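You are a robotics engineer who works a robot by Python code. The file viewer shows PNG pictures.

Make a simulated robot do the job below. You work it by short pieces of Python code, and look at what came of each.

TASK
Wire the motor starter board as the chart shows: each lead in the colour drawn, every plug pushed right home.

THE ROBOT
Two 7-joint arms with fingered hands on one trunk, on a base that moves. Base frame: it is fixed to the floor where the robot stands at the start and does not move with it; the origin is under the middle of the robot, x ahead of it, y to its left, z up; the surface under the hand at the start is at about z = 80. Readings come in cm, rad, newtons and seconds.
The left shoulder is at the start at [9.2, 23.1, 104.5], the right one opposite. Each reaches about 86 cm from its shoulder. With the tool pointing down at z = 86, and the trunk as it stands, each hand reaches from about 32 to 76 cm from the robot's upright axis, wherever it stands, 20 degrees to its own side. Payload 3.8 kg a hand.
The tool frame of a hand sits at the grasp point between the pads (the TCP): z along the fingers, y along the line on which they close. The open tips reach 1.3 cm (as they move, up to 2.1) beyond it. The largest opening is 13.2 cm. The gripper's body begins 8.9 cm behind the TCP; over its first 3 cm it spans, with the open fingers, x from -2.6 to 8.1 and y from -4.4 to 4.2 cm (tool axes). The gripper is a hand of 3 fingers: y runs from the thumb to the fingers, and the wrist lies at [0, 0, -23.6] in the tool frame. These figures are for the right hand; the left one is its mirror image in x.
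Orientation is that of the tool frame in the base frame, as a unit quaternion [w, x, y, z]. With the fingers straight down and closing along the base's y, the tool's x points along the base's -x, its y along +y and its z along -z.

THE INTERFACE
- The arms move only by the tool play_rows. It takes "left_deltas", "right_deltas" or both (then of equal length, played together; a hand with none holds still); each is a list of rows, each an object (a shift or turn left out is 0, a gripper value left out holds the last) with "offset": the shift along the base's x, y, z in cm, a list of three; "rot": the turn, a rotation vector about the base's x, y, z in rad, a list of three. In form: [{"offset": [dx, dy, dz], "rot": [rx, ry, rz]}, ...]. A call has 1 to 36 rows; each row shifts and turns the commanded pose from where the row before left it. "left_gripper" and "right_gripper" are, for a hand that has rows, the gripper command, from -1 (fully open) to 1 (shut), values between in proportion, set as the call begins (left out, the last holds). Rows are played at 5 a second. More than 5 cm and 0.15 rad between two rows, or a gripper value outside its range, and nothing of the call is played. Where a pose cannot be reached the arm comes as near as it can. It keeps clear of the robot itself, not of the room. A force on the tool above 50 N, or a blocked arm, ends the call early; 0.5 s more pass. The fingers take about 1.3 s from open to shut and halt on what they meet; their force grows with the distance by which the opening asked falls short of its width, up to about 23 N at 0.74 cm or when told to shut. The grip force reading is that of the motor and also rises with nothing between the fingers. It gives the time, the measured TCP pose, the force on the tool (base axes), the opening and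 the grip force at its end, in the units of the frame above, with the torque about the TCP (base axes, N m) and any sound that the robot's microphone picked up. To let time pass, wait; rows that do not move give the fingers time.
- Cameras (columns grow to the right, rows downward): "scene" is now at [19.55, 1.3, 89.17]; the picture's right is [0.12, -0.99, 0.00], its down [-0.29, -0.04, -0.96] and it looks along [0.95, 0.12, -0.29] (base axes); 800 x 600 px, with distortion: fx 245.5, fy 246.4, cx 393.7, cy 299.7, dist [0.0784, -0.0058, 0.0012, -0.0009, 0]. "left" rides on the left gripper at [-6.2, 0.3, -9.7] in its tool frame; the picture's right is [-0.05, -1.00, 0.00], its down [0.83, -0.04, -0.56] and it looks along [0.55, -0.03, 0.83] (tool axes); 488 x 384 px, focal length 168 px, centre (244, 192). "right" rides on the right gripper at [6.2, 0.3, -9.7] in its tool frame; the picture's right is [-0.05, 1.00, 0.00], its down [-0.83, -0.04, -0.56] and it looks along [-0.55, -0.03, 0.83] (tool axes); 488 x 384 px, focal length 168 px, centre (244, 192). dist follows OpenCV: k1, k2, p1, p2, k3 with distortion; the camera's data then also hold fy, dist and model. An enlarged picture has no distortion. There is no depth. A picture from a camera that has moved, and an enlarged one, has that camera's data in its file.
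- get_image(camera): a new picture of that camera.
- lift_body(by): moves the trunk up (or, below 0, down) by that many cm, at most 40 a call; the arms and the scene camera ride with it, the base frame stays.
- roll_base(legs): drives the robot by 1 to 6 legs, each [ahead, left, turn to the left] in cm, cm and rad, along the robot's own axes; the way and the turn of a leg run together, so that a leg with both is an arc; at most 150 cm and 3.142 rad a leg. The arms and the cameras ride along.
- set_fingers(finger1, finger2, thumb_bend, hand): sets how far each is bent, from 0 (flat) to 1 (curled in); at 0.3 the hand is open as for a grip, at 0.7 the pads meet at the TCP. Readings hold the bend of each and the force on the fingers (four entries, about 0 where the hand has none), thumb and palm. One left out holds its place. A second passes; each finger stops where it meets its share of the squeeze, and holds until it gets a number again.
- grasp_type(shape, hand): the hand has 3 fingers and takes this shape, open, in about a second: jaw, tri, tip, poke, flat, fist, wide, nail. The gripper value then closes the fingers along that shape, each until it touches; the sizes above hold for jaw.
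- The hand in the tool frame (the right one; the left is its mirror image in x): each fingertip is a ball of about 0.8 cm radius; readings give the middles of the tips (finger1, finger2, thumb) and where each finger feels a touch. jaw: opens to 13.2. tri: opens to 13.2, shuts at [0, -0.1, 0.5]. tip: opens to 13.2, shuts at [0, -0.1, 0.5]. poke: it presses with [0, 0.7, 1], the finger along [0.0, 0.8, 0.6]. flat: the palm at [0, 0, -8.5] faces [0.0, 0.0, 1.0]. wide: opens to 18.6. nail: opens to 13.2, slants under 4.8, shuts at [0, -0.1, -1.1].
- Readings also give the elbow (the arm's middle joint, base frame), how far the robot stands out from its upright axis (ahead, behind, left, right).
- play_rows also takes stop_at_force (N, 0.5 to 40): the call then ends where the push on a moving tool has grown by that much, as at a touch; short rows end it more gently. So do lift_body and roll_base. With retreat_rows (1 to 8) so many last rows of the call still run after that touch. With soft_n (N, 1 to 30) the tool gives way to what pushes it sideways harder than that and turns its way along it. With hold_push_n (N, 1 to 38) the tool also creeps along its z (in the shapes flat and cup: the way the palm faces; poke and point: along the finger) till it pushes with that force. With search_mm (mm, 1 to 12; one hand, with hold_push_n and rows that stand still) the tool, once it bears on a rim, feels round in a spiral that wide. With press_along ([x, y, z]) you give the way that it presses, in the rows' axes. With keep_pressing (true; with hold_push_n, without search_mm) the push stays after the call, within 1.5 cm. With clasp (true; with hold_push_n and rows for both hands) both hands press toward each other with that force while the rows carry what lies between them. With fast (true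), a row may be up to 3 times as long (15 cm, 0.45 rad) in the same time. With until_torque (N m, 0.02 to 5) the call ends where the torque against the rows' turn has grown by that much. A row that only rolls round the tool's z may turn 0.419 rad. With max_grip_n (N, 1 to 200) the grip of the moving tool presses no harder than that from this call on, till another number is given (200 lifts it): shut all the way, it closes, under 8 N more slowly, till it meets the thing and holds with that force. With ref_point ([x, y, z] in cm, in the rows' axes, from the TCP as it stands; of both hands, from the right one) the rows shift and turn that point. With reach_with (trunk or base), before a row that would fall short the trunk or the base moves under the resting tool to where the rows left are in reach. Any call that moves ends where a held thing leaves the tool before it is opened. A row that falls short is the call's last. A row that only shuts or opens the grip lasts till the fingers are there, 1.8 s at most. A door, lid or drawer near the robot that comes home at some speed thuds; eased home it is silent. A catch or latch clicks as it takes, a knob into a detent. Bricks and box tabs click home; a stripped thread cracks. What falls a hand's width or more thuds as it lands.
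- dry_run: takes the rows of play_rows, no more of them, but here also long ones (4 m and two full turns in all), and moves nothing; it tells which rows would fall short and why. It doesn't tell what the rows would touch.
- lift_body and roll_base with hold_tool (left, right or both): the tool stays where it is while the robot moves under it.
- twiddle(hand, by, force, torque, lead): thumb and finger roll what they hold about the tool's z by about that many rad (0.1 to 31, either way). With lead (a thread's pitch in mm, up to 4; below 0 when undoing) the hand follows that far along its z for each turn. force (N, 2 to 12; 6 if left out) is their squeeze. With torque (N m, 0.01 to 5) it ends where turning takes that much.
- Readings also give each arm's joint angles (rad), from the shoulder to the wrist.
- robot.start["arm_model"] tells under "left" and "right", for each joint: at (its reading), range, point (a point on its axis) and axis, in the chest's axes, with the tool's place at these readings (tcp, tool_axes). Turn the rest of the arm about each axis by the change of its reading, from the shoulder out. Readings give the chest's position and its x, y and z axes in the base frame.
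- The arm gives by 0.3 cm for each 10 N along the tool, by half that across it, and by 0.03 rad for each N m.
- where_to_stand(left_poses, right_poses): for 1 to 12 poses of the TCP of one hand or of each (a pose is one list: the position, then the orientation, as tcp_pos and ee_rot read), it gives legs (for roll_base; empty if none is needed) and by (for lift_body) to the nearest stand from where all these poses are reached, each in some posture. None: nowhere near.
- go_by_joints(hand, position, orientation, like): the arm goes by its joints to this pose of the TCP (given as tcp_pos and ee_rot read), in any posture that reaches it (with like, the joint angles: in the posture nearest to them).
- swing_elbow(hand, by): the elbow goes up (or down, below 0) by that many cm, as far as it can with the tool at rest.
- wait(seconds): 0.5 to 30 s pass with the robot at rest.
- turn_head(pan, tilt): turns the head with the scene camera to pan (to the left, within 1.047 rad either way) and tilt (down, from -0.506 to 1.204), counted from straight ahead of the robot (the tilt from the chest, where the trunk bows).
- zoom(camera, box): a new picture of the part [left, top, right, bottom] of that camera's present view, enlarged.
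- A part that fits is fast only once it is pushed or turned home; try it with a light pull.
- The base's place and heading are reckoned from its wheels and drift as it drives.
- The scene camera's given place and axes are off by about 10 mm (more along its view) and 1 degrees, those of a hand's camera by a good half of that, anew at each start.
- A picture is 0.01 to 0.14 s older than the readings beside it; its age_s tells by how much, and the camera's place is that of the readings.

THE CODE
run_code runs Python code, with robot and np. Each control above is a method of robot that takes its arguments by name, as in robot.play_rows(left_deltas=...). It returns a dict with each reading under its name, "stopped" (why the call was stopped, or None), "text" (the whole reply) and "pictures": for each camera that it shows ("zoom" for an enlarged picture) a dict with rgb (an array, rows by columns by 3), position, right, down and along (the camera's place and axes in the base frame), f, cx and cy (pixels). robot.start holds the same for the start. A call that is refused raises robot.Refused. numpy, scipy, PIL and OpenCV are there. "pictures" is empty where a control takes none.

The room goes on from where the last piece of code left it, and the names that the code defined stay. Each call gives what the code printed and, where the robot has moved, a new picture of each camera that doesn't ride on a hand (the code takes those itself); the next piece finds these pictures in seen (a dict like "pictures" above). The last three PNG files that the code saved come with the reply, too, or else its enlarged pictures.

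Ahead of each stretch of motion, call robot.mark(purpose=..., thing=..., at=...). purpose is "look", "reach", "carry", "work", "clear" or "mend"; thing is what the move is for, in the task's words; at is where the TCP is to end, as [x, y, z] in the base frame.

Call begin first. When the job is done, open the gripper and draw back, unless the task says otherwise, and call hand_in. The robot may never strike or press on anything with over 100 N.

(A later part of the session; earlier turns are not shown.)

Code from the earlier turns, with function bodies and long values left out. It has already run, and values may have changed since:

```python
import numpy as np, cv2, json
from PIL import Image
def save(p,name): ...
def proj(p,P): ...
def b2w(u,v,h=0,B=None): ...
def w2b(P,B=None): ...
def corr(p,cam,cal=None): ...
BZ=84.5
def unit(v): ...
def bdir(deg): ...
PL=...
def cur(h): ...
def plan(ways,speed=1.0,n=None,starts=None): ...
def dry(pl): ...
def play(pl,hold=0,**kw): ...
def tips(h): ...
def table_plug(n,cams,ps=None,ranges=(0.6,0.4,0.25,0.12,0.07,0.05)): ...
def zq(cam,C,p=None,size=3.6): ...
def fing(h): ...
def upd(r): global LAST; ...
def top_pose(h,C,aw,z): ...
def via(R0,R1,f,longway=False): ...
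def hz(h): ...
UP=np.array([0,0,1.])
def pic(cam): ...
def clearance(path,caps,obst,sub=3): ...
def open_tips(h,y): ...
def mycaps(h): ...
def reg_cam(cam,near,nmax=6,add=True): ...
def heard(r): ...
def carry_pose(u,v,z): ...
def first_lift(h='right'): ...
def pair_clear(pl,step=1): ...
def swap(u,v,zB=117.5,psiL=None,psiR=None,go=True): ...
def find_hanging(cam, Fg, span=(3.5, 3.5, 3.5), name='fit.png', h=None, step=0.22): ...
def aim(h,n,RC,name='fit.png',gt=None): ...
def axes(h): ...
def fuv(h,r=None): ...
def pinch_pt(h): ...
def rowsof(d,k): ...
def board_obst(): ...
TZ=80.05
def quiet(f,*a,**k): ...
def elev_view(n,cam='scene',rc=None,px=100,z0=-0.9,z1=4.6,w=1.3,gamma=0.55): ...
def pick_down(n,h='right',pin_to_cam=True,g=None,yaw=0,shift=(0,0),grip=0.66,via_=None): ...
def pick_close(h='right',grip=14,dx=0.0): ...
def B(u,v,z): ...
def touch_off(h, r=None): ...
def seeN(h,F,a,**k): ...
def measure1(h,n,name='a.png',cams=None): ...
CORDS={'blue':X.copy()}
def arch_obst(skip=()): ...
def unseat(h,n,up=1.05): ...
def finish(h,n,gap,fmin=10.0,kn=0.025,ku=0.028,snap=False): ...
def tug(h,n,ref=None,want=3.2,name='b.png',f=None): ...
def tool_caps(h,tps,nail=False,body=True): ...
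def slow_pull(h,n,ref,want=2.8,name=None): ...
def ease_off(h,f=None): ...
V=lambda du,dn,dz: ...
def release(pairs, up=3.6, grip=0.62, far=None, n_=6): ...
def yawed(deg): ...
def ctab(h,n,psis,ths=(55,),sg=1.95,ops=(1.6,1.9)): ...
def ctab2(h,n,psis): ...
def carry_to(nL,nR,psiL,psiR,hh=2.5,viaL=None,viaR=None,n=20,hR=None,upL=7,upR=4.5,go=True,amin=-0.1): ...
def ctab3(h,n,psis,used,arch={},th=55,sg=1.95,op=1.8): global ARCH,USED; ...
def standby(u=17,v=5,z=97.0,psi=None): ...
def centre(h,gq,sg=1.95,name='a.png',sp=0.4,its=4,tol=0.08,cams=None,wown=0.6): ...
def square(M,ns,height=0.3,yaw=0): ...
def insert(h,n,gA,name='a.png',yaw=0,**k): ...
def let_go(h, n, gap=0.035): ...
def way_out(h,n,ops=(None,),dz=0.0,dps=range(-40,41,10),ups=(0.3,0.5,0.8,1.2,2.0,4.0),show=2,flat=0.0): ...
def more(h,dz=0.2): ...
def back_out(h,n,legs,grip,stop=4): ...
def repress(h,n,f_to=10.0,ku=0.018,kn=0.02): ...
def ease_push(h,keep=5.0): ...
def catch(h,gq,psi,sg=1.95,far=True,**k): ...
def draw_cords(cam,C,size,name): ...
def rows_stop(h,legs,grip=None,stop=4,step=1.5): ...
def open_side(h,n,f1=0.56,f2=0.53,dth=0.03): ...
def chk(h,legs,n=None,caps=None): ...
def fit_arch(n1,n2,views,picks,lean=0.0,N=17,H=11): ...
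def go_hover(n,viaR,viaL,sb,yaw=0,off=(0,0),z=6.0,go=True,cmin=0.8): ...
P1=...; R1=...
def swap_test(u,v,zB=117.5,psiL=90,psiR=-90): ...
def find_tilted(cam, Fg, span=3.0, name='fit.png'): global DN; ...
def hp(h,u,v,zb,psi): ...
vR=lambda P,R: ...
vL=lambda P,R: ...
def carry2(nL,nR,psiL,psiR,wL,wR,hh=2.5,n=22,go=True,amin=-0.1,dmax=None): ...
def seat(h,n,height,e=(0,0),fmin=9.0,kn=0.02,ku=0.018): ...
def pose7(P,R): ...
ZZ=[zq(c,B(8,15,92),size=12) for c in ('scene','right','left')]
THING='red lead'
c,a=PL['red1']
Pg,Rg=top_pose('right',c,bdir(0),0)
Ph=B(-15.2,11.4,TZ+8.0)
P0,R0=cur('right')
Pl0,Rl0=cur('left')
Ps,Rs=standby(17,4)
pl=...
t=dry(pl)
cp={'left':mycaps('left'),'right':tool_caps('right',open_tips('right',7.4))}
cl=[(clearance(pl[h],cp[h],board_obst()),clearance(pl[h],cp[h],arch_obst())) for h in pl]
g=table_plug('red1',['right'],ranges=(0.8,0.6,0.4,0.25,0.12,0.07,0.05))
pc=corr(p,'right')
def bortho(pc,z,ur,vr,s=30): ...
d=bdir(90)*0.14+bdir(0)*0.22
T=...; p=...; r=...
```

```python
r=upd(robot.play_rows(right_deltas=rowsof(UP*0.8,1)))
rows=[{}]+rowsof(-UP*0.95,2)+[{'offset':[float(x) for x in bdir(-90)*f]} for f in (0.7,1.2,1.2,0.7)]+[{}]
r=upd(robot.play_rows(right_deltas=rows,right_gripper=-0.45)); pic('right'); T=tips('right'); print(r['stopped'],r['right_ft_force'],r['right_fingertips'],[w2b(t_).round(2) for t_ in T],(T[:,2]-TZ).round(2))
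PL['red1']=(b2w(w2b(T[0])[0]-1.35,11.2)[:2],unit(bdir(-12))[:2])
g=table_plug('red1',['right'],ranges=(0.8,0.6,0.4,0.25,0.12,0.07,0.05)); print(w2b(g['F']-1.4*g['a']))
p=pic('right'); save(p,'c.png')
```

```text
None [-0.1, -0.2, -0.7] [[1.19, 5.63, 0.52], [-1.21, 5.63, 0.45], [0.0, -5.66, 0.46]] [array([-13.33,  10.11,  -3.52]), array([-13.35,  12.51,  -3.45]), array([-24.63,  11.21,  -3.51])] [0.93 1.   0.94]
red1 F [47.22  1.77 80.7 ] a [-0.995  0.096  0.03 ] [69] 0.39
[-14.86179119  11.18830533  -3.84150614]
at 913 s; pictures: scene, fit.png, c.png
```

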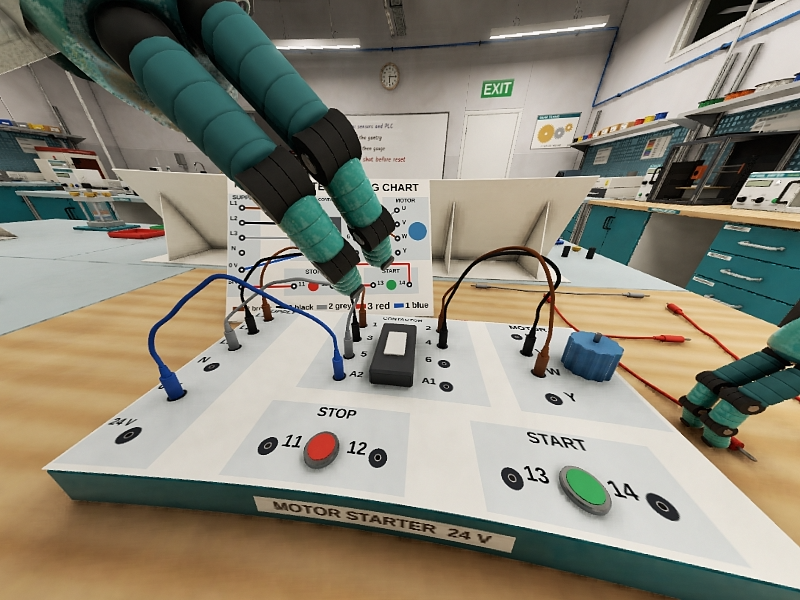

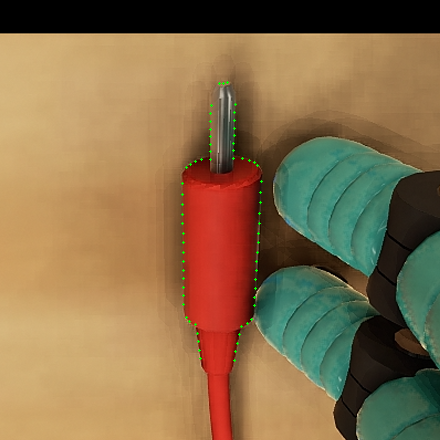

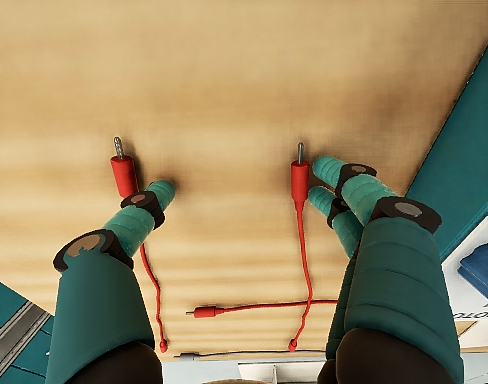

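```python
def pick_all(n,g,u,v,z=126,**k):
    global P1,R1
    g=pick_down(n,g=g,**k); P,R=cur('right'); e=R.T@(g['F']-1.4*g['a']-P)
    if abs(e[0])<0.45 and abs(e[1])<0.6 and (tips('right')[:,2]-TZ).max()<1.2:
        pick_close(dx=float(e[0])); P1,R1=carry_pose(u,v,z); robot.mark(purpose='carry',thing=THING+': lift it off the bench',at=[float(x) for x in P1])
        ok=first_lift(); Image.fromarray(hz('right')).save('b.png'); return ok
    return False
C=g['F']-1.4*g['a']; P0=cur('right')[0]; d=(C-P0)*[1,1,0]
robot.mark(purpose='reach',thing='red lead: its plug on the bench',at=[float(C[0]),float(C[1]),TZ-0.4])
r=upd(robot.play_rows(right_deltas=[{'offset':[float(x) for x in d*f+[0,0,z]]} for f,z in ((0.25,0.5),(0.4,0.4))]))
ok=pick_all('red1',g,12.5,0); print(ok)
P0,R0=cur('right')
pl=plan({'right':[(B(-16,15,92),via(R0,R1,0.15)),(B(-18,20,104),via(R0,R1,0.45)),(B(-18.5,17,116),via(R0,R1,0.8)),(B(-13,5,124),R1),(B(1,-1.5,126.5),R1),(P1,R1)]},n=32); t=dry(pl); print(t)
```

```text
right at [48.64  1.76 80.81] off [ 0.02  0.05 -0.12] ang 0.33 F [0.0, -0.1, 0.3] q [ 1.23  1.23 -1.38  1.69  1.47 -1.2  -0.9 ]
['stops so far: 1, the hardest at 54 N']
red1 F [47.25  1.77 80.72] a [-0.995  0.085  0.043] [69] 0.4
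corr [-0.17  0.01 -1.33] plug z 0.61 [[1.23, 1.83, -1.07], [-1.2, 1.81, -1.13], [-0.08, -2.01, -1.25]]
STOPPED stopped in row 8 (right hand): the force on the tool changed by as much as was asked; the commanded pose now lies on the row's line, as far along as the tool got
right at [48.35  1.76 79.73] off [-0.3   0.03  0.52] ang 0.42 F [0.4, 0.6, 1.8] q [ 1.21  1.22 -1.38  1.68  1.46 -1.17 -0.92]
['stops so far: 1, the hardest at 54 N', "stopped in row 8 (right hand): the force on the tool changed by as much as was asked; the commanded pose now lies on the row's line, as far along as the tool got"]
right tips [[1.18, 1.87, -1.12], [-1.25, 1.89, -1.07], [0.03, -2.02, -1.21]] bend [0.69, 0.69, 0.53] forces [0.1, 0.1, 0.0, 0.1, 1.3, 0.0] touch [None, None, [0.02, -2.06, -0.26]] F [0.4, 0.6, 1.8] grip 0.0
tips over bench [0.78 0.73 0.85]
plug centre in tool [-0.03 -0.14 -0.96]
None 0.77
right tips [[1.22, 0.98, -1.07], [-1.15, 0.98, -1.09], [-0.03, -1.27, -1.26]] bend [0.74, 0.74, 0.9] forces [6.3, 6.3, 0.0, 0.1, 11.3, 0.0] touch [[1.09, 0.51, -1.0], [-1.24, 0.41, -1.1], [0.03, -0.74, -1.03]] F [-0.26, -0.16, 0.93] grip 14.2
None
right tips [[1.22, 0.98, -1.07], [-1.15, 0.98, -1.09], [-0.03, -1.27, -1.26]] bend [0.74, 0.74, 0.9] forces [5.4, 5.2, 0.0, 0.1, 10.4, 0.0] touch [[1.06, 0.45, -0.97], [-1.25, 0.45, -0.97], [-0.03, -0.76, -1.08]] F [0.1, 0.6, -0.4] grip 14.0
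touch offsets [0.1, 0.12, 0.18]
True
every row is in reach
at 921 s; pictures: scene, fit.png, a.png, b.png
```

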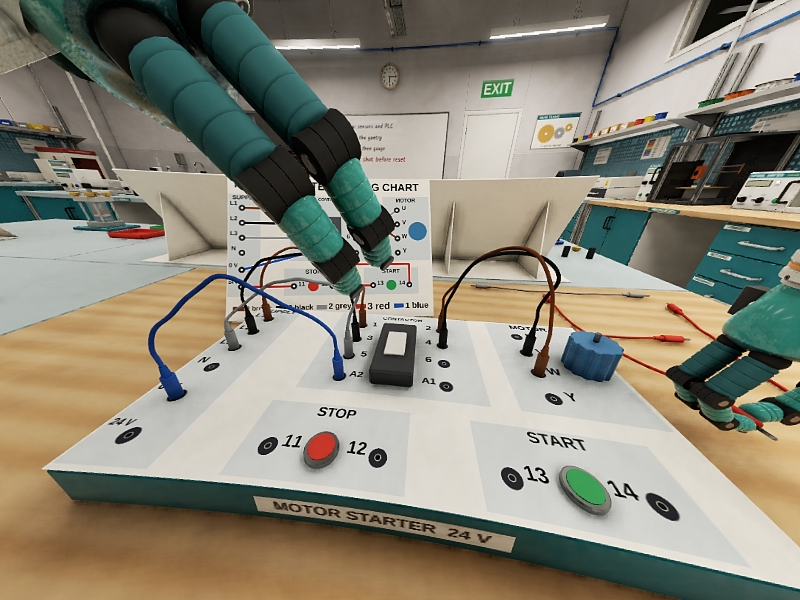

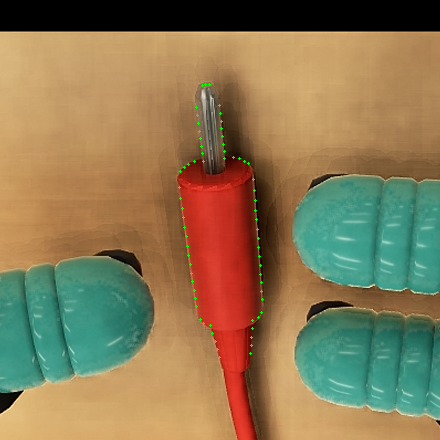

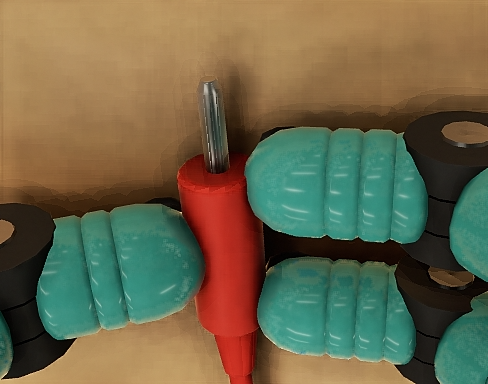

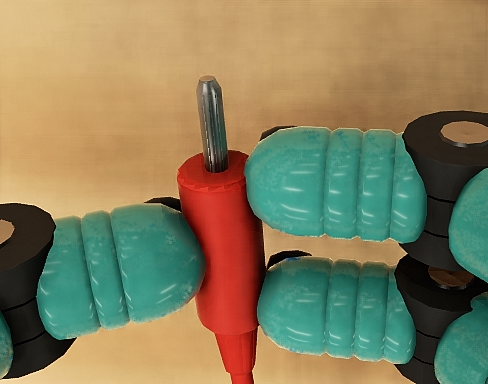

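```python
r=play(pl); fing('right'); r=upd(robot.wait(seconds=3))
gq=find_hanging('scene',B(17,4.5,97.2),span=(4,2.5,4))
g=seeN('left',gq['F'],gq['a'],sp=0.5,name='b.png',cams=('left','scene'))
```

```text
right at [ 42.75  30.69 125.82] off [-0.16  0.05 -0.18] ang 0.43 F [-0.5, -0.3, 0.0] q [ 1.93  1.25 -0.86  2.06  2.1  -1.33 -0.93]
['stops so far: 1, the hardest at 54 N']
right tips [[1.22, 0.98, -1.07], [-1.15, 0.98, -1.09], [-0.1, -1.27, -1.19]] bend [0.74, 0.74, 0.58] forces [5.7, 5.4, 0.0, 0.0, 11.2, 0.1] touch [[1.23, 0.34, -0.98], [-1.09, 0.41, -0.93], [-0.05, -0.66, -0.95]] F [-0.5, -0.3, 0.0] grip 13.4
scene finds F [48.67 34.62 97.08] board [17.5  4.9 12.6] a [-0.031  0.045 -0.999] [73] 0.18 score 59 True
left ['left', 'scene'] F [48.64 34.62 97.09] a [-0.033  0.045 -0.998] [73, 73] 0.31 score 63 vs own view -0.05
  own lateral shift [-0.01  0.01 -0.01] 0.46
at 931 s; pictures: scene, fit.png, b.png
```

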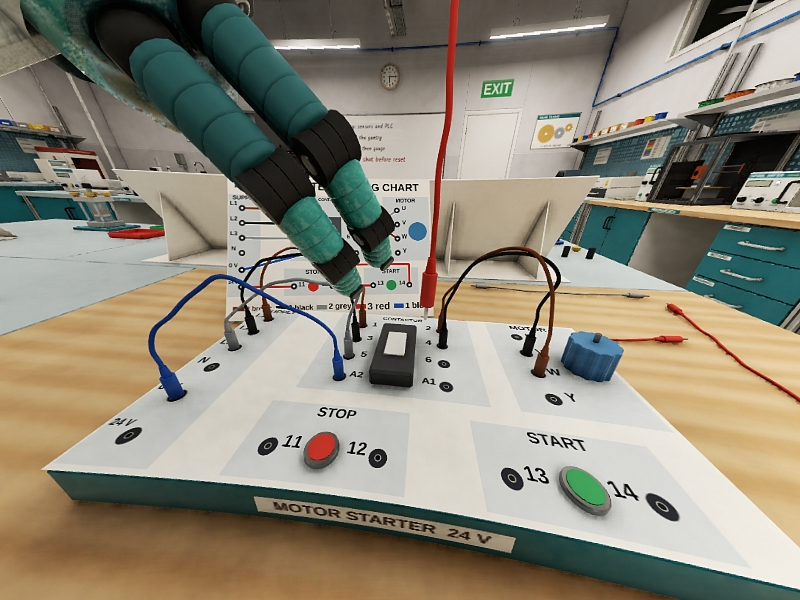

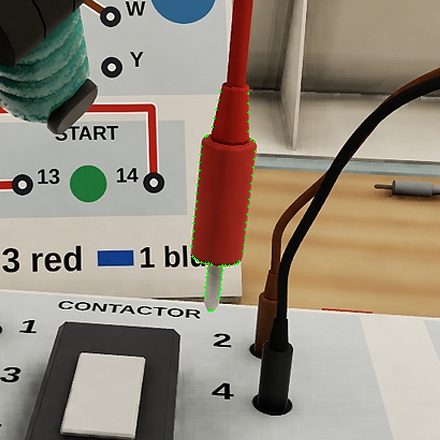

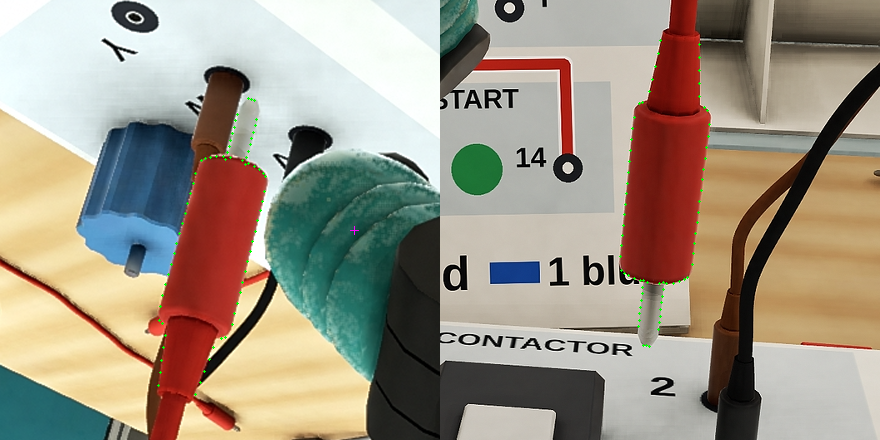

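```python
g,ok=catch('left',g,88,sg=1.9,wown=0.4)
for uv in ((23,4),(25,4.5)): swap_test(*uv,psiL=85,psiR=-90)
```

```text
((0.7, {'row': np.float64(4.3), 'cap': 5, 'ob': 0}), (13.95, {'row': np.float64(6.0), 'cap': 16, 'ob': 6}), (10.35, {'row': np.float64(3.0), 'cap': 11, 'ob': 52}))
left at [48.92 34.13 99.62] off [-0.1  -0.1   0.09] ang 0.54 F [0.22, -0.16, 0.09] q [ 1.43  0.96 -1.09  2.08 -1.58  1.07  2.04]
['stops so far: 1, the hardest at 54 N']
left ['left', 'scene'] F [48.51 34.6  97.17] a [-0.027  0.041 -0.999] [71, 43] 0.35 score 65 vs own view -0.23
  own lateral shift [ 0.01 -0.03  0.04] 0.47
off (a,n,u) [ 0.01 -0.02  0.  ] across -0.02 angle 0.5
centred True
left tips [[-1.21, 0.94, 0.09], [1.17, 2.1, 0.5], [0.1, -0.96, 0.4]] bend [0.71, 0.62, 0.7] forces [18.2, 0.0, 0.0, 0.0, 17.5, 0.0] touch [[-0.9, 0.48, 0.18], None, [-0.16, -0.4, 0.44]] F [-0.05, -0.01, -0.04] grip 17.4
off -0.15
left in hand: F [48.54 34.39 97.13] a [-0.021  0.046 -0.999] tool [-1.54 -0.36  1.97] [-0.527 -0.245  0.814] [61] 0.36 s -2.01 off [-0.11 -0.08 -0.1 ] a.u -0.01 theta 55
(9.67, 22) [28. 27. 25. 24. 22. 21. 20. 19. 18. 17. 16. 16. 16. 15. 15. 16. 16. 16.
 17. 19. 20. 21. 21.] every row is in reach (11.84, {'row': np.float64(22.0), 'cap': 11, 'ob': 53})
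(23, 4, 117.5) open hand to arches 2.72 regrip ik 0.0 0.29 7.12
(9.67, 20) [28. 27. 25. 24. 22. 21. 20. 19. 18. 17. 16. 15. 15. 15. 15. 15. 16. 16.
 17. 19. 20. 21. 21.] every row is in reach (11.33, {'row': np.float64(22.0), 'cap': 11, 'ob': 53})
(25, 4.5, 117.5) open hand to arches 2.94 regrip ik 0.0 0.34 7.24
at 934 s; pictures: scene, a.png, b.png
```

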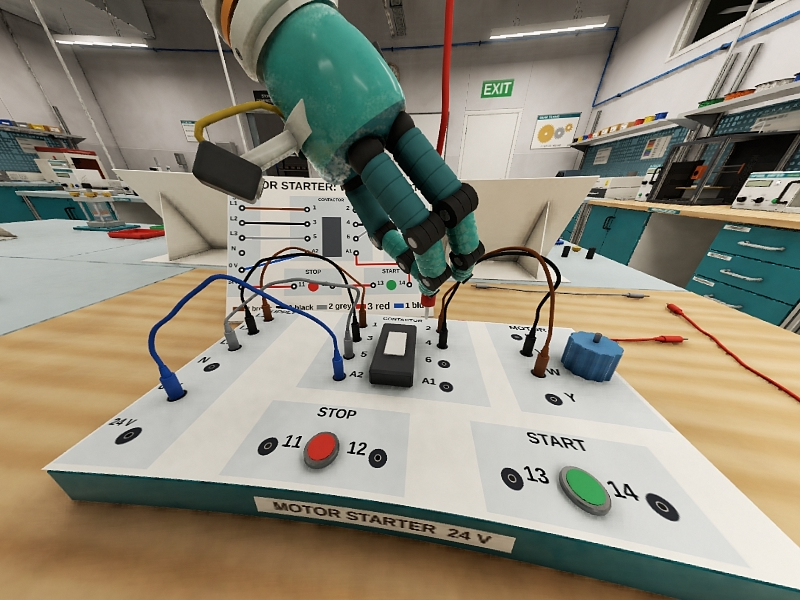

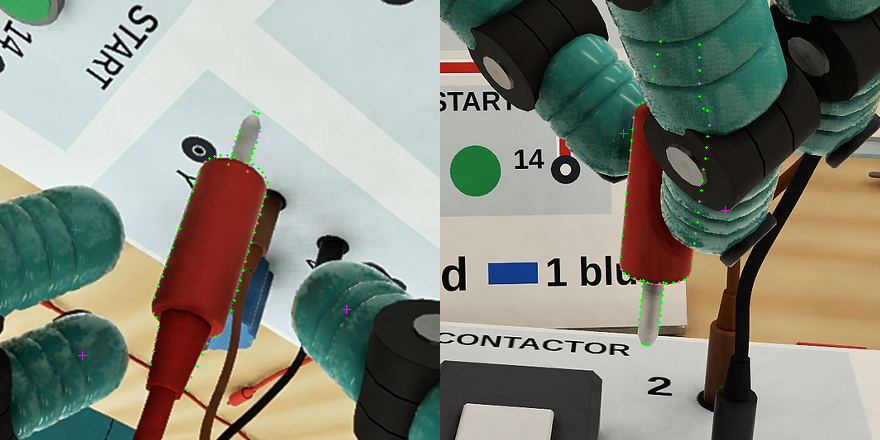

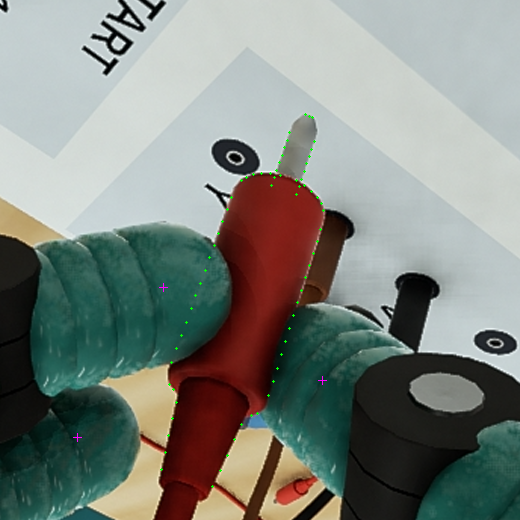

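```python
def do_swap(u,v,psiL,psiR,zB=117.5,cams=('right',)):
    Arel=swap(u,v,zB,psiL,psiR); assert not LAST['stopped']
    r=upd(robot.grasp_type(shape='jaw',hand='right')); r=upd(robot.wait(seconds=2)); fing('left'); print(touch_off('left'))
    gA=find_tilted('right',Arel+bdir(0)*2.3+bdir(90)*0.5-[0,0,6.2],2.6)
    gA=seeN('right',gA['F'],gA['a'],sp=0.3,name='c.png',cams=('right','scene')); print(w2b(gA['F'])); return gA
gA=do_swap(25,4.5,85,-90)
```

```text
(9.67, 20) [28. 27. 25. 24. 22. 21. 20. 19. 18. 17. 16. 15. 15. 15. 15. 15. 16. 16.
 17. 19. 20. 21. 21.] every row is in reach (11.33, {'row': np.float64(22.0), 'cap': 11, 'ob': 53})
left at [ 50.18  42.   119.83] off [ 0.15  0.11 -0.18] ang 0.32 F [-1.1, 0.2, -0.4] q [ 1.65  1.2  -0.8   1.92 -1.03  1.39  1.73]
right at [47.4  36.69 98.11] off [-0.04 -0.12 -0.05] ang 0.28 F [-1.1, 0.2, 0.3] q [ 1.47  0.96 -1.2   2.16  1.44 -0.95 -1.02]
['stops so far: 1, the hardest at 54 N']
right tips [[1.22, 0.98, -1.07], [-1.15, 0.98, -1.09], [-0.1, -1.27, -1.19]] bend [0.74, 0.74, 0.89] forces [5.1, 5.9, 0.1, 0.1, 10.6, 0.1] touch [[1.2, 0.45, -0.99], [-1.23, 0.44, -0.88], [-0.07, -0.68, -0.93]] F [-1.1, 0.2, 0.3] grip 14.3
left tips [[-1.19, 1.04, 0.14], [1.17, 2.1, 0.5], [-0.04, -0.92, 0.38]] bend [0.7, 0.62, 0.7] forces [17.7, 0.0, 0.0, 0.0, 16.9, 0.1] touch [[-0.88, 0.77, 0.25], None, [-0.19, -0.34, 0.39]] F [-1.1, 0.2, -0.4] grip 16.9
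left tips [[-1.19, 1.04, 0.14], [1.17, 2.1, 0.5], [-0.04, -0.76, 0.46]] bend [0.7, 0.62, 0.7] forces [17.6, 0.0, 0.0, 0.1, 16.9, 0.1] touch [[-0.85, 0.71, 0.18], None, [-0.2, -0.33, 0.39]] F [0.13, 0.07, -0.2] grip 17.3
-0.19250818736184597
right finds [19.2  2.2 10.1] [-0.11 -0.   -0.99] 70 0.13
right ['right', 'scene'] F [49.07 36.9  93.07] a [ 0.048  0.175 -0.983] [31, 18] 0.67 score 27 vs own view 0.15
  own lateral shift [ 0. -0. -0.] 0.88
[19.83176801  4.84006843  8.56552544]
at 947 s; pictures: scene, fit.png, c.png
```

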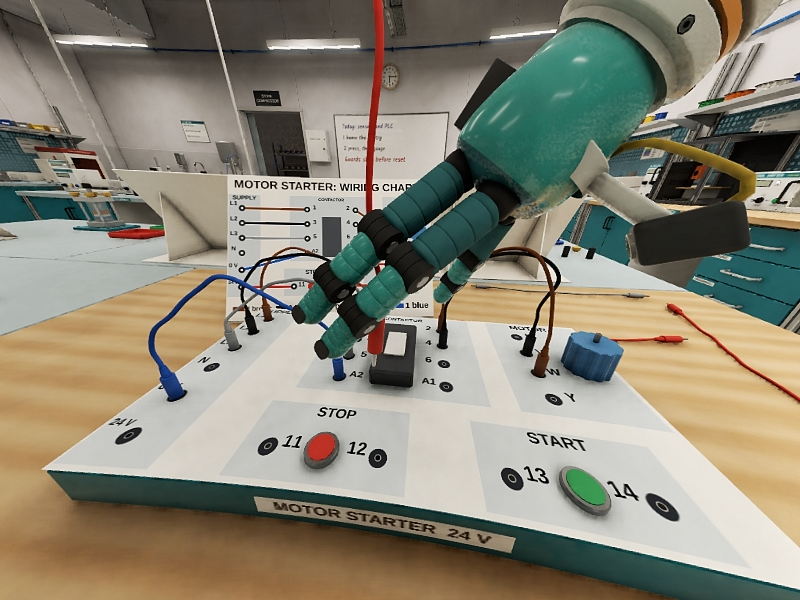

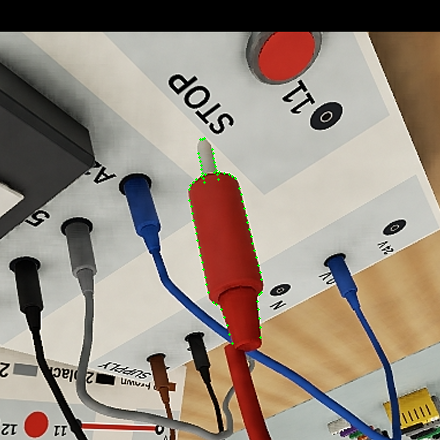

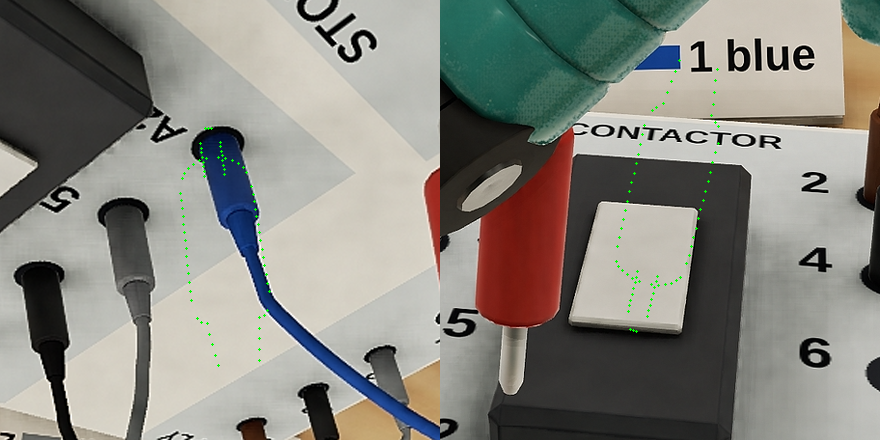

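```python
r=upd(robot.wait(seconds=1.5))
gA=find_tilted('right',b2w(20.5,2,10),2.6)
gA=seeN('right',gA['F'],gA['a'],sp=0.3,name='c.png',cams=('right','scene')); print(w2b(gA['F']))
```

```text
right finds [21.1  2.  10. ] [-0.11  0.07 -0.99] 71 0.06
right ['right', 'scene'] F [46.56 38.76 94.45] a [-0.099  0.085 -0.991] [71, 55] 0.39 score 72 vs own view 0.1
  own lateral shift [-0.02 -0.03  0.01] 0.26
[21.13768525  2.01160986  9.96432987]
at 955 s; pictures: scene, fit.png, c.png
```

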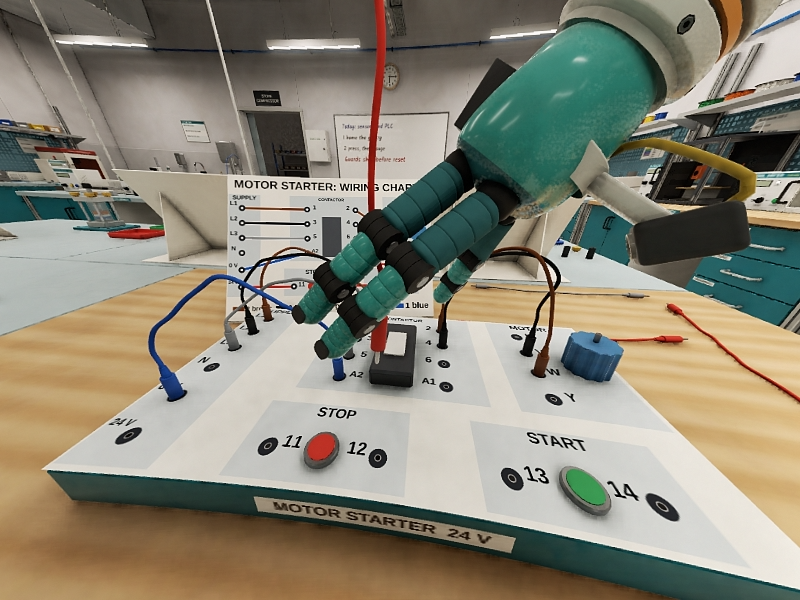

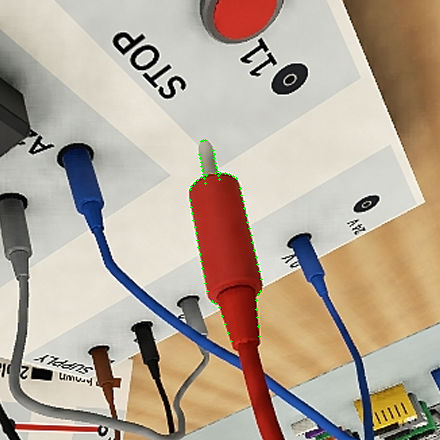

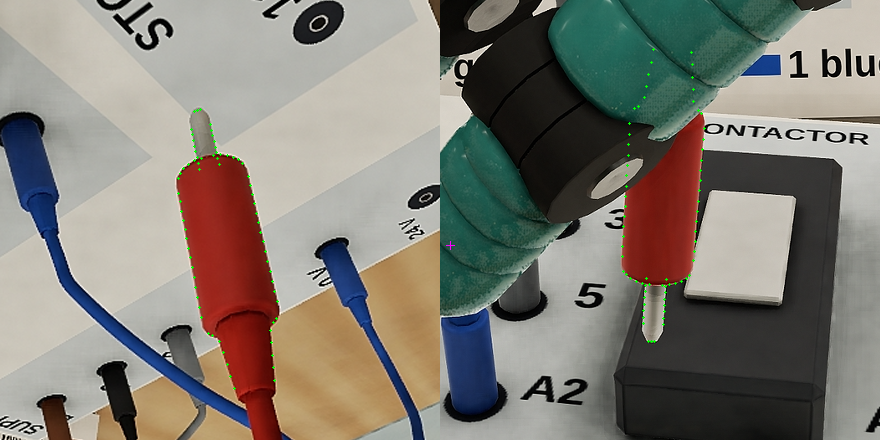

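```python
g,ok=catch('right',gA,-90,sg=1.9,far=False,cams=('right',)); fing('left')
ctab2('right','11',range(-105,-59,10)); ctab2('left','24V',range(60,101,10))
wL=[(36,0,24,85),(44,-0.5,10,80)]; wR=[(27,0,8,-88),(31,0,5.5,-85)]
pl=carry2('24V','11',80,-85,wL,wR,go=False,n=18)
```

```text
((1.3, {'row': np.float64(0.0), 'cap': 5, 'ob': 2}), (9.74, {'row': np.float64(0.0), 'cap': 19, 'ob': 5}), (6.37, {'row': np.float64(4.0), 'cap': 10, 'ob': 56}))
right at [47.16 38.73 97.04] off [-0.03  0.03  0.15] ang 0.54 F [-0.23, 0.15, 0.32] q [ 1.42  0.9  -1.19  2.08  1.54 -0.91 -1.06]
['stops so far: 1, the hardest at 54 N']
right ['right'] F [46.55 38.75 94.48] a [-0.109  0.072 -0.991] [71] 0.17 score 71 vs own view 0.0
off (a,n,u) [0.1  0.02 0.12] across 0.1 angle 0.5
right ['right'] F [46.61 38.73 94.5 ] a [-0.108  0.072 -0.992] [71] 0.21 score 72 vs own view 0.0
off (a,n,u) [-0.   -0.   -0.02] across -0.02 angle 0.5
centred True
right tips [[1.2, 1.19, 0.32], [-1.19, 2.04, 0.49], [0.01, -0.7, 0.43]] bend [0.69, 0.62, 0.7] forces [14.8, 0.1, 0.1, 0.1, 15.1, 0.0] touch [[0.88, 0.85, 0.27], None, [0.45, -0.33, 0.39]] F [-0.17, 0.04, 0.03] grip 14.7
off 0.12
right in hand: F [46.57 38.86 94.61] a [-0.034  0.058 -0.998] tool [ 1.55 -0.24  1.83] [ 0.497 -0.288  0.819] [61] 0.22 s -1.8 off [-0.01  0.02  0.02] a.u -0.02 theta 55
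left tips [[-1.19, 1.04, 0.14], [1.17, 2.1, 0.5], [0.0, -0.85, 0.33]] bend [0.7, 0.62, 0.7] forces [17.0, 0.1, 0.0, 0.0, 16.6, 0.0] touch [[-0.87, 0.64, 0.32], None, [-0.28, -0.26, 0.32]] F [0.14, 0.23, -0.12] grip 17.2
-105 ik 0.0 0.80  2.54 c0  @(26.0, 0.0) cord  0.97 c13
 -95 ik 0.0 0.71  2.54 c11 @(26.0, 0.0) cord  1.92 c13
 -85 ik 0.0 0.63  2.14 c11 @(26.0, 0.0) cord  2.88 c13
 -75 ik 0.0 0.56  1.76 c11 @(26.0, 0.0) cord  3.62 c12
 -65 ik 0.0 0.52  1.42 c11 @(26.0, 0.0) cord  4.20 c11
  60 ik 0.0 0.26  2.08 c10 @(44.0, 4.5) cord  2.19 c10
  70 ik 0.0 0.35  1.88 c10 @(44.0, 4.5) cord  2.06 c10
  80 ik 0.0 0.43  1.45 c11 @(44.0, 4.5) cord  1.57 c11
  90 ik 0.0 0.52  0.98 c11 @(44.0, 4.5) cord  1.08 c11
 100 ik 0.0 0.59  0.56 c11 @(44.0, 4.5) cord  0.63 c11
(7.12, 17) [23. 23. 22. 21. 20. 20. 19. 18. 17. 16. 15. 15. 14. 14. 13. 13. 13. 13.
 13.] every row is in reach {'left': ((1.68, {'row': np.float64(18.0), 'cap': 11, 'ob': 46}), (1.58, {'row': np.float64(18.0), 'cap': 11, 'ob': 35})), 'right': ((2.66, {'row': np.float64(18.0), 'cap': 20, 'ob': 12}), (2.92, {'row': np.float64(15.7), 'cap': 13, 'ob': 20}))}
at 961 s; pictures: scene, a.png, b.png
```

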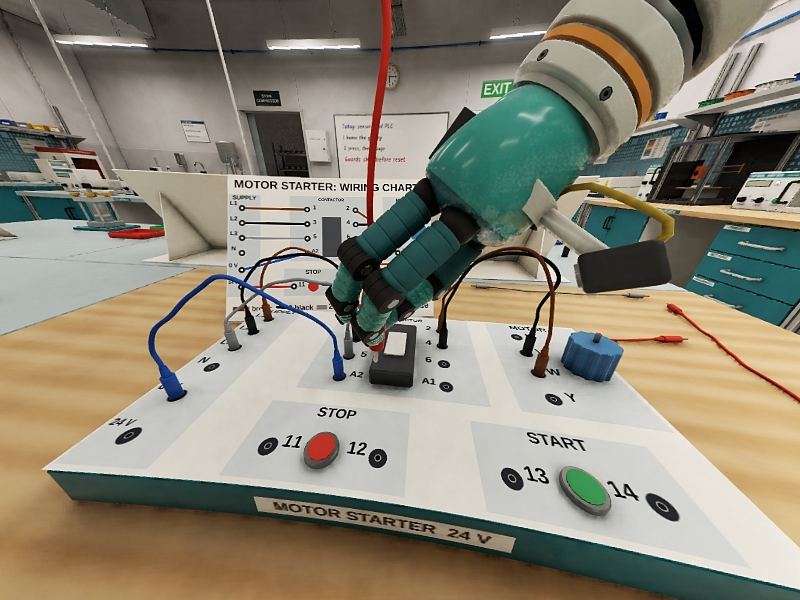

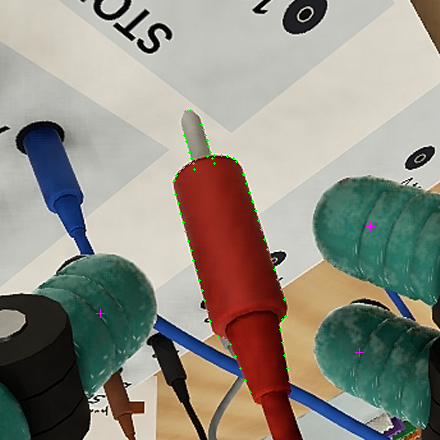

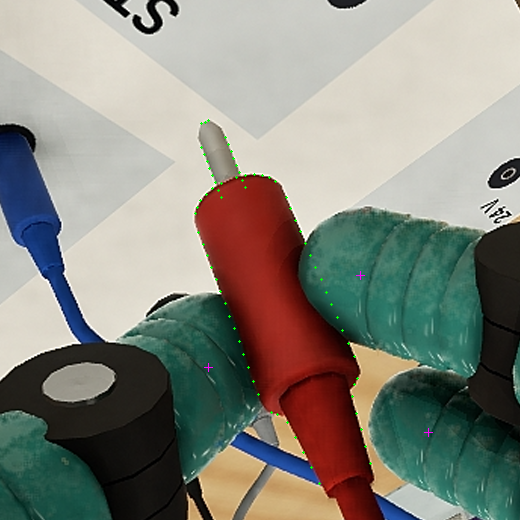

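```python
r=carry2('24V','11',75,-87,[(36,0,24,85),(44,-0.5,10,76)],[(27,0,8,-88),(31,0,5.5,-87)],n=18)
gA=measure1('right','11')
if gA['ok'] and gA['tilt']<12:
    ok,g2=insert('right','11',gA); print(ok); fing('right')
    Image.fromarray(np.hstack([elev_view('11',c,gamma=0.5) for c in ('scene','right','left')])).save('b.png')
```

```text
(6.99, 18) [23. 23. 22. 21. 20. 20. 19. 18. 17. 16. 15. 15. 14. 14. 13. 13. 13. 13.
 13.] every row is in reach {'left': ((1.92, {'row': np.float64(18.0), 'cap': 11, 'ob': 46}), (1.83, {'row': np.float64(18.0), 'cap': 11, 'ob': 35})), 'right': ((2.66, {'row': np.float64(18.0), 'cap': 20, 'ob': 12}), (2.73, {'row': np.float64(15.7), 'cap': 13, 'ob': 20}))}
left at [49.22 61.31 89.53] off [-0.08 -0.15  0.02] ang 0.23 F [-0.04, 0.31, 0.21] q [ 0.71  1.71 -0.93  2.16 -1.13  0.69  1.07]
right at [46.75 48.92 89.31] off [-0.31  0.13 -0.03] ang 0.29 F [-0.18, -0.32, -0.36] q [ 1.44  0.54 -1.36  1.91  1.22 -0.9  -0.85]
['stops so far: 1, the hardest at 54 N']
left tips [[-1.19, 1.04, 0.14], [1.17, 2.1, 0.5], [0.0, -0.85, 0.33]] bend [0.7, 0.62, 0.7] forces [16.2, 0.0, 0.1, 0.0, 16.0, 0.0] touch [[-0.79, 0.72, 0.32], None, [-0.18, -0.23, 0.41]] F [-0.04, 0.31, 0.21] grip 15.8
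right tips [[1.2, 1.32, 0.28], [-1.19, 2.04, 0.49], [0.01, -0.7, 0.43]] bend [0.68, 0.62, 0.7] forces [14.4, 0.0, 0.0, 0.0, 14.7, 0.0] touch [[0.92, 0.82, 0.38], None, [0.37, -0.27, 0.39]] F [-0.18, -0.32, -0.36] grip 14.5
-0.4442221327891253 0.056224051171557814
right 11 tip-hole [-0.19  0.11  1.06] tilt 3.9 [-0.066 -0.017] ['scene'] [(26, 0.006)] False tool [ 1.55 -0.27  1.95] [ 0.546 -0.252  0.799]
at 970 s; pictures: scene, a.png
```

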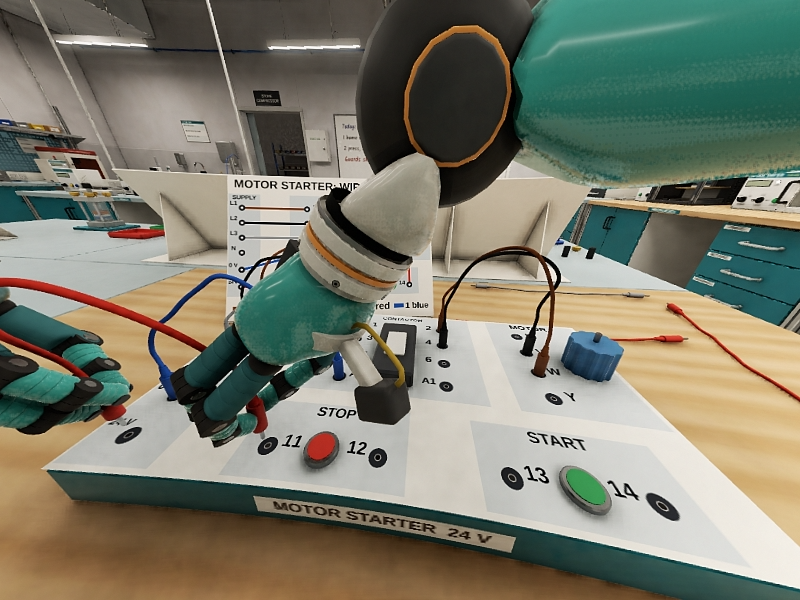

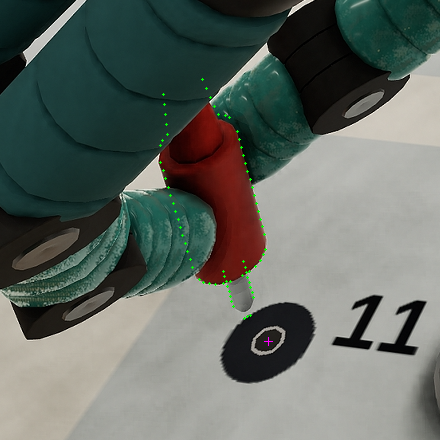

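```python
gL=measure1('left','24V',cams=('scene','left')); print({c:v['n'] for c,v in gL['RC'].items()})
r=robot.wait(seconds=0.5) if False else None
```

```text
left 24V tip-hole [-0.04 -0.26  1.32] tilt 3.7 [ 0.054 -0.036] ['scene', 'left'] [(27, 0.004), (28, 0.006)] True tool [-1.39 -0.27  1.96] [-0.474 -0.276  0.836]
{'scene': 4, 'left': 2}
at 975 s; pictures: a.png
```

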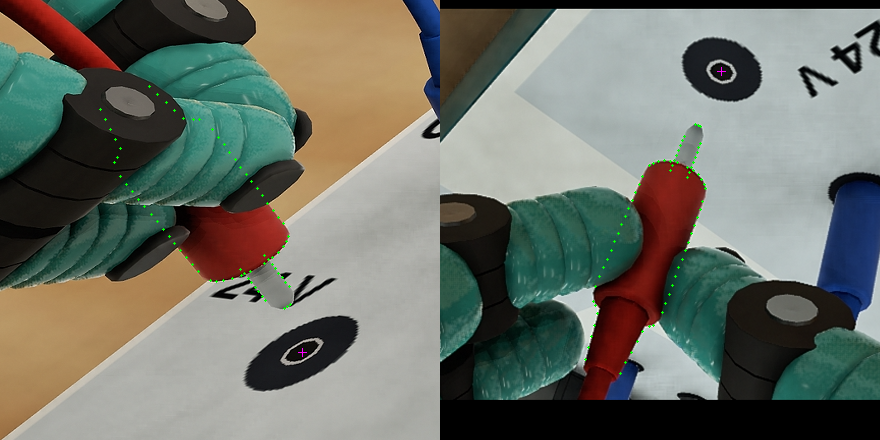

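```python
def entry(h,n,height,e=(0,0)):
    pic(h); uw,nw=axes(h); c0=pinch_pt(h); V=lambda du,dn,dz: uw*du+nw*dn+[0,0,-dz]
    robot.mark(purpose='work',thing=f'{THING}: plug into {n}',at=[float(x) for x in cur(h)[0]-[0,0,height+1.4]])
    d0=max(height-0.2,0.05); rows=rowsof([-e[0],-e[1],-d0],2)+rowsof([0,0,-(height+0.62-d0)],4)+rowsof(V(-0.07,0.02,0.38),2)+[{}]*2
    r=upd(robot.play_rows(**{h+'_deltas':rows},stop_at_force=6.5)); pic(h); d=pinch_pt(h)-c0; gap=height+1.37+d[2]
    print(h,n,'entry gap~',round(gap,2),'F',fuv(h).round(1),(r['stopped'] or '')[:60],heard(r),r[h+'_finger forces'][::4],'off',round(touch_off(h,r),2)); return gap
quiet(square,{'left':gL},{'left':'24V'}); print('off',touch_off('left'))
RC={c_:quiet(reg_cam,c_,['24V'],2) for c_ in ('scene','left')}; g2=aim('left','24V',RC,'a.png')
if g2['ok'] and np.linalg.norm(g2['err'][:2])<0.35 and g2['tilt']<5 and -0.05<g2['err'][2]<0.8:
    gap=entry('left','24V',g2['err'][2],g2['err'][:2])
fing('left'); Image.fromarray(hz('left')).save('b.png')
```

```text
off -0.41792256772714564
left 24V tip-hole [0.03 0.02 0.39] tilt 0.9 [ 0.009 -0.012] ['scene', 'left'] [(29, 0.008), (28, 0.005)] True tool [-1.37 -0.26  1.98] [-0.465 -0.278  0.841]
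left 24V entry gap~ 0.68 F [0.2 0.6 5.6]  [] [16.4, 16.1] off -0.25
left tips [[-1.18, 1.2, 0.11], [1.17, 2.1, 0.5], [0.07, -0.67, 0.35]] bend [0.69, 0.62, 0.7] forces [16.4, 0.0, 0.0, 0.0, 16.1, 0.0] touch [[-0.75, 0.88, 0.31], None, [-0.32, -0.14, 0.33]] F [-0.11, 0.63, 5.55] grip 16.4
at 981 s; pictures: scene, a.png, b.png
```

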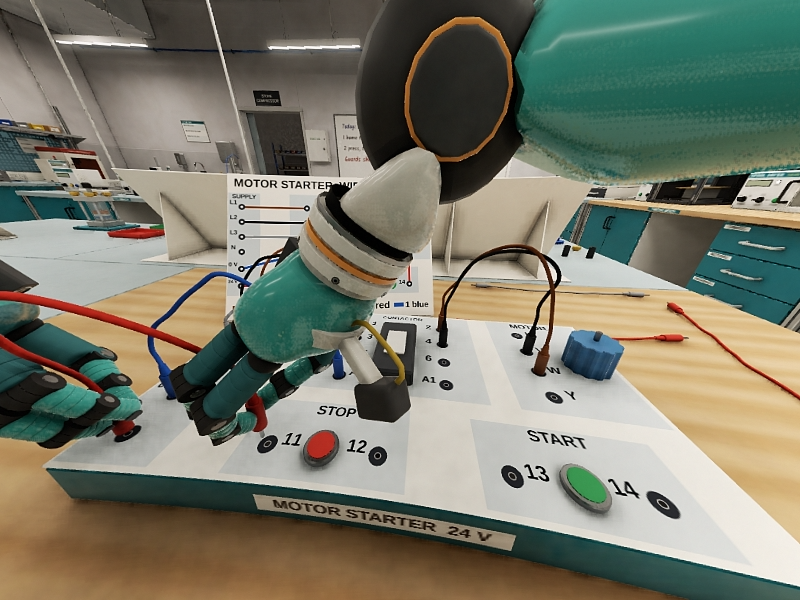

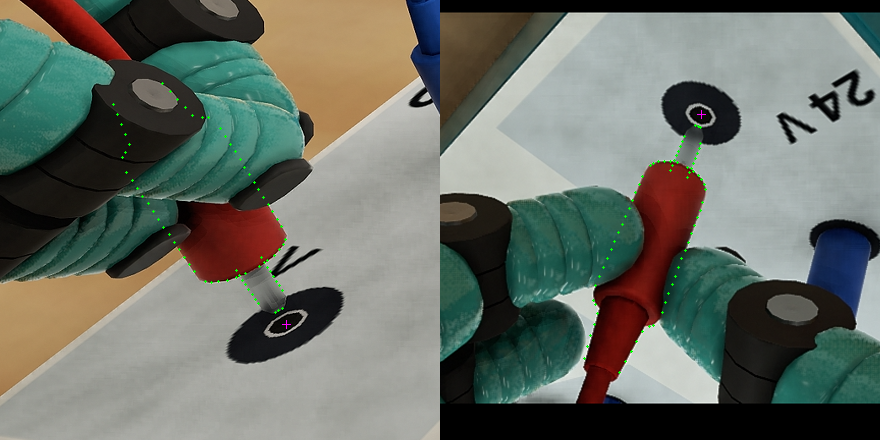

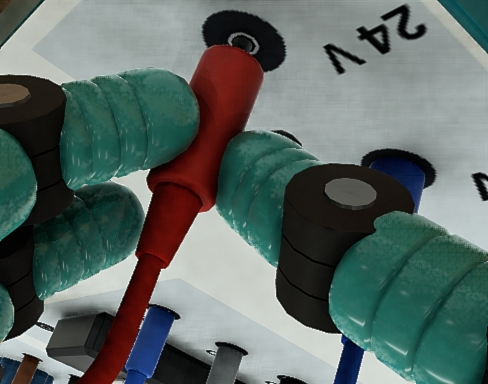

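```python
ok=finish('left','24V',0.62,fmin=9.0,kn=0.012,ku=0.018); print(ok); fing('left')
Image.fromarray(np.hstack([elev_view('24V',c,gamma=0.5) for c in ('scene','left')])).save('b.png')
```

```text
left 24V push pinch moved [-0.17  0.27] gap~ -0.21 F [1.  0.4 9.9] None ['heard: snap'] [16.8, 16.3] off -0.46
True
left tips [[-1.18, 1.2, 0.11], [1.17, 2.1, 0.5], [-0.02, -0.68, 0.17]] bend [0.69, 0.62, 0.71] forces [16.8, 0.1, 0.0, 0.1, 16.3, 0.0] touch [[-0.78, 0.89, 0.32], None, [-0.2, -0.03, 0.24]] F [-0.98, 0.46, 9.86] grip 16.6
at 983 s; pictures: scene, b.png
```

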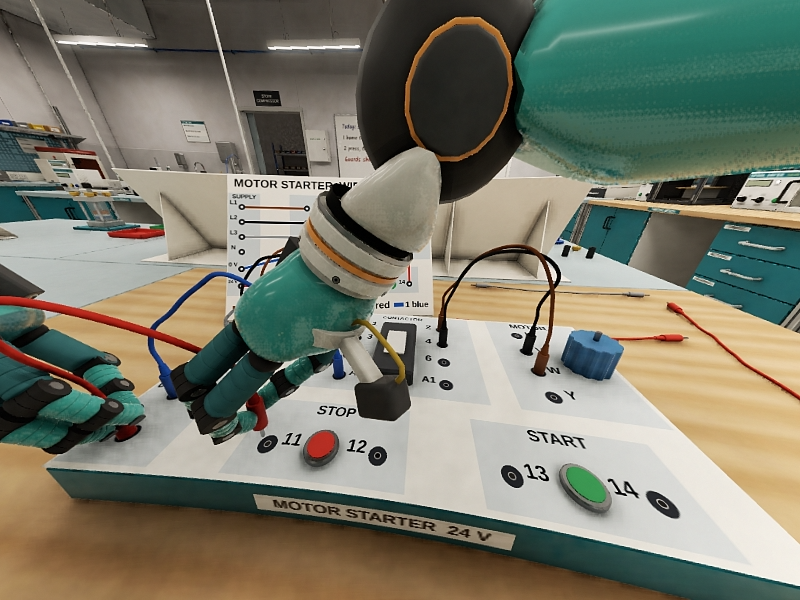

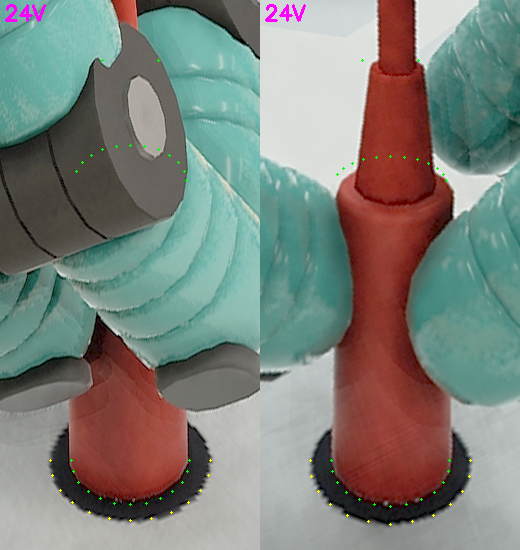

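```python
robot.mark(purpose='clear',thing=THING,at=[float(x) for x in cur('left')[0]+bdir(75)*8+[0,0,5]])
ease_push('left',4.0); open_side('left','24V',f1=0.50,f2=0.47,dth=0.03)
save(pic('left'),'a.png'); save(pic('right'),'b.png'); fing('right'); print(touch_off('right')); wo=way_out('left','24V',flat=0.05,show=2)
```

```text
eased [-0.5  0.1  5.3]
left tips [[-1.17, 3.99, 0.53], [1.19, 4.53, 0.54], [0.04, -1.35, 0.42]] bend [0.51, 0.47, 0.68] forces [0.0, 0.0, 0.0, 0.2, 0.0, 0.0] touch None F [-0.5, -0.03, 1.23] grip 0.0
right tips [[1.2, 1.32, 0.28], [-1.19, 2.04, 0.49], [0.01, -0.7, 0.43]] bend [0.68, 0.62, 0.7] forces [14.4, 0.0, 0.0, 0.0, 14.6, 0.0] touch [[0.93, 0.8, 0.27], None, [0.4, -0.2, 0.42]] F [-0.03, 0.1, -0.15] grip 14.9
0.10136255126950441
left 24V op None psi 79 (0.3, (1.67, 2.47, 0.4))
left 24V op None psi 89 (0.3, (1.6, 2.44, 0.47))
at 984 s; pictures: scene, a.png, b.png
```

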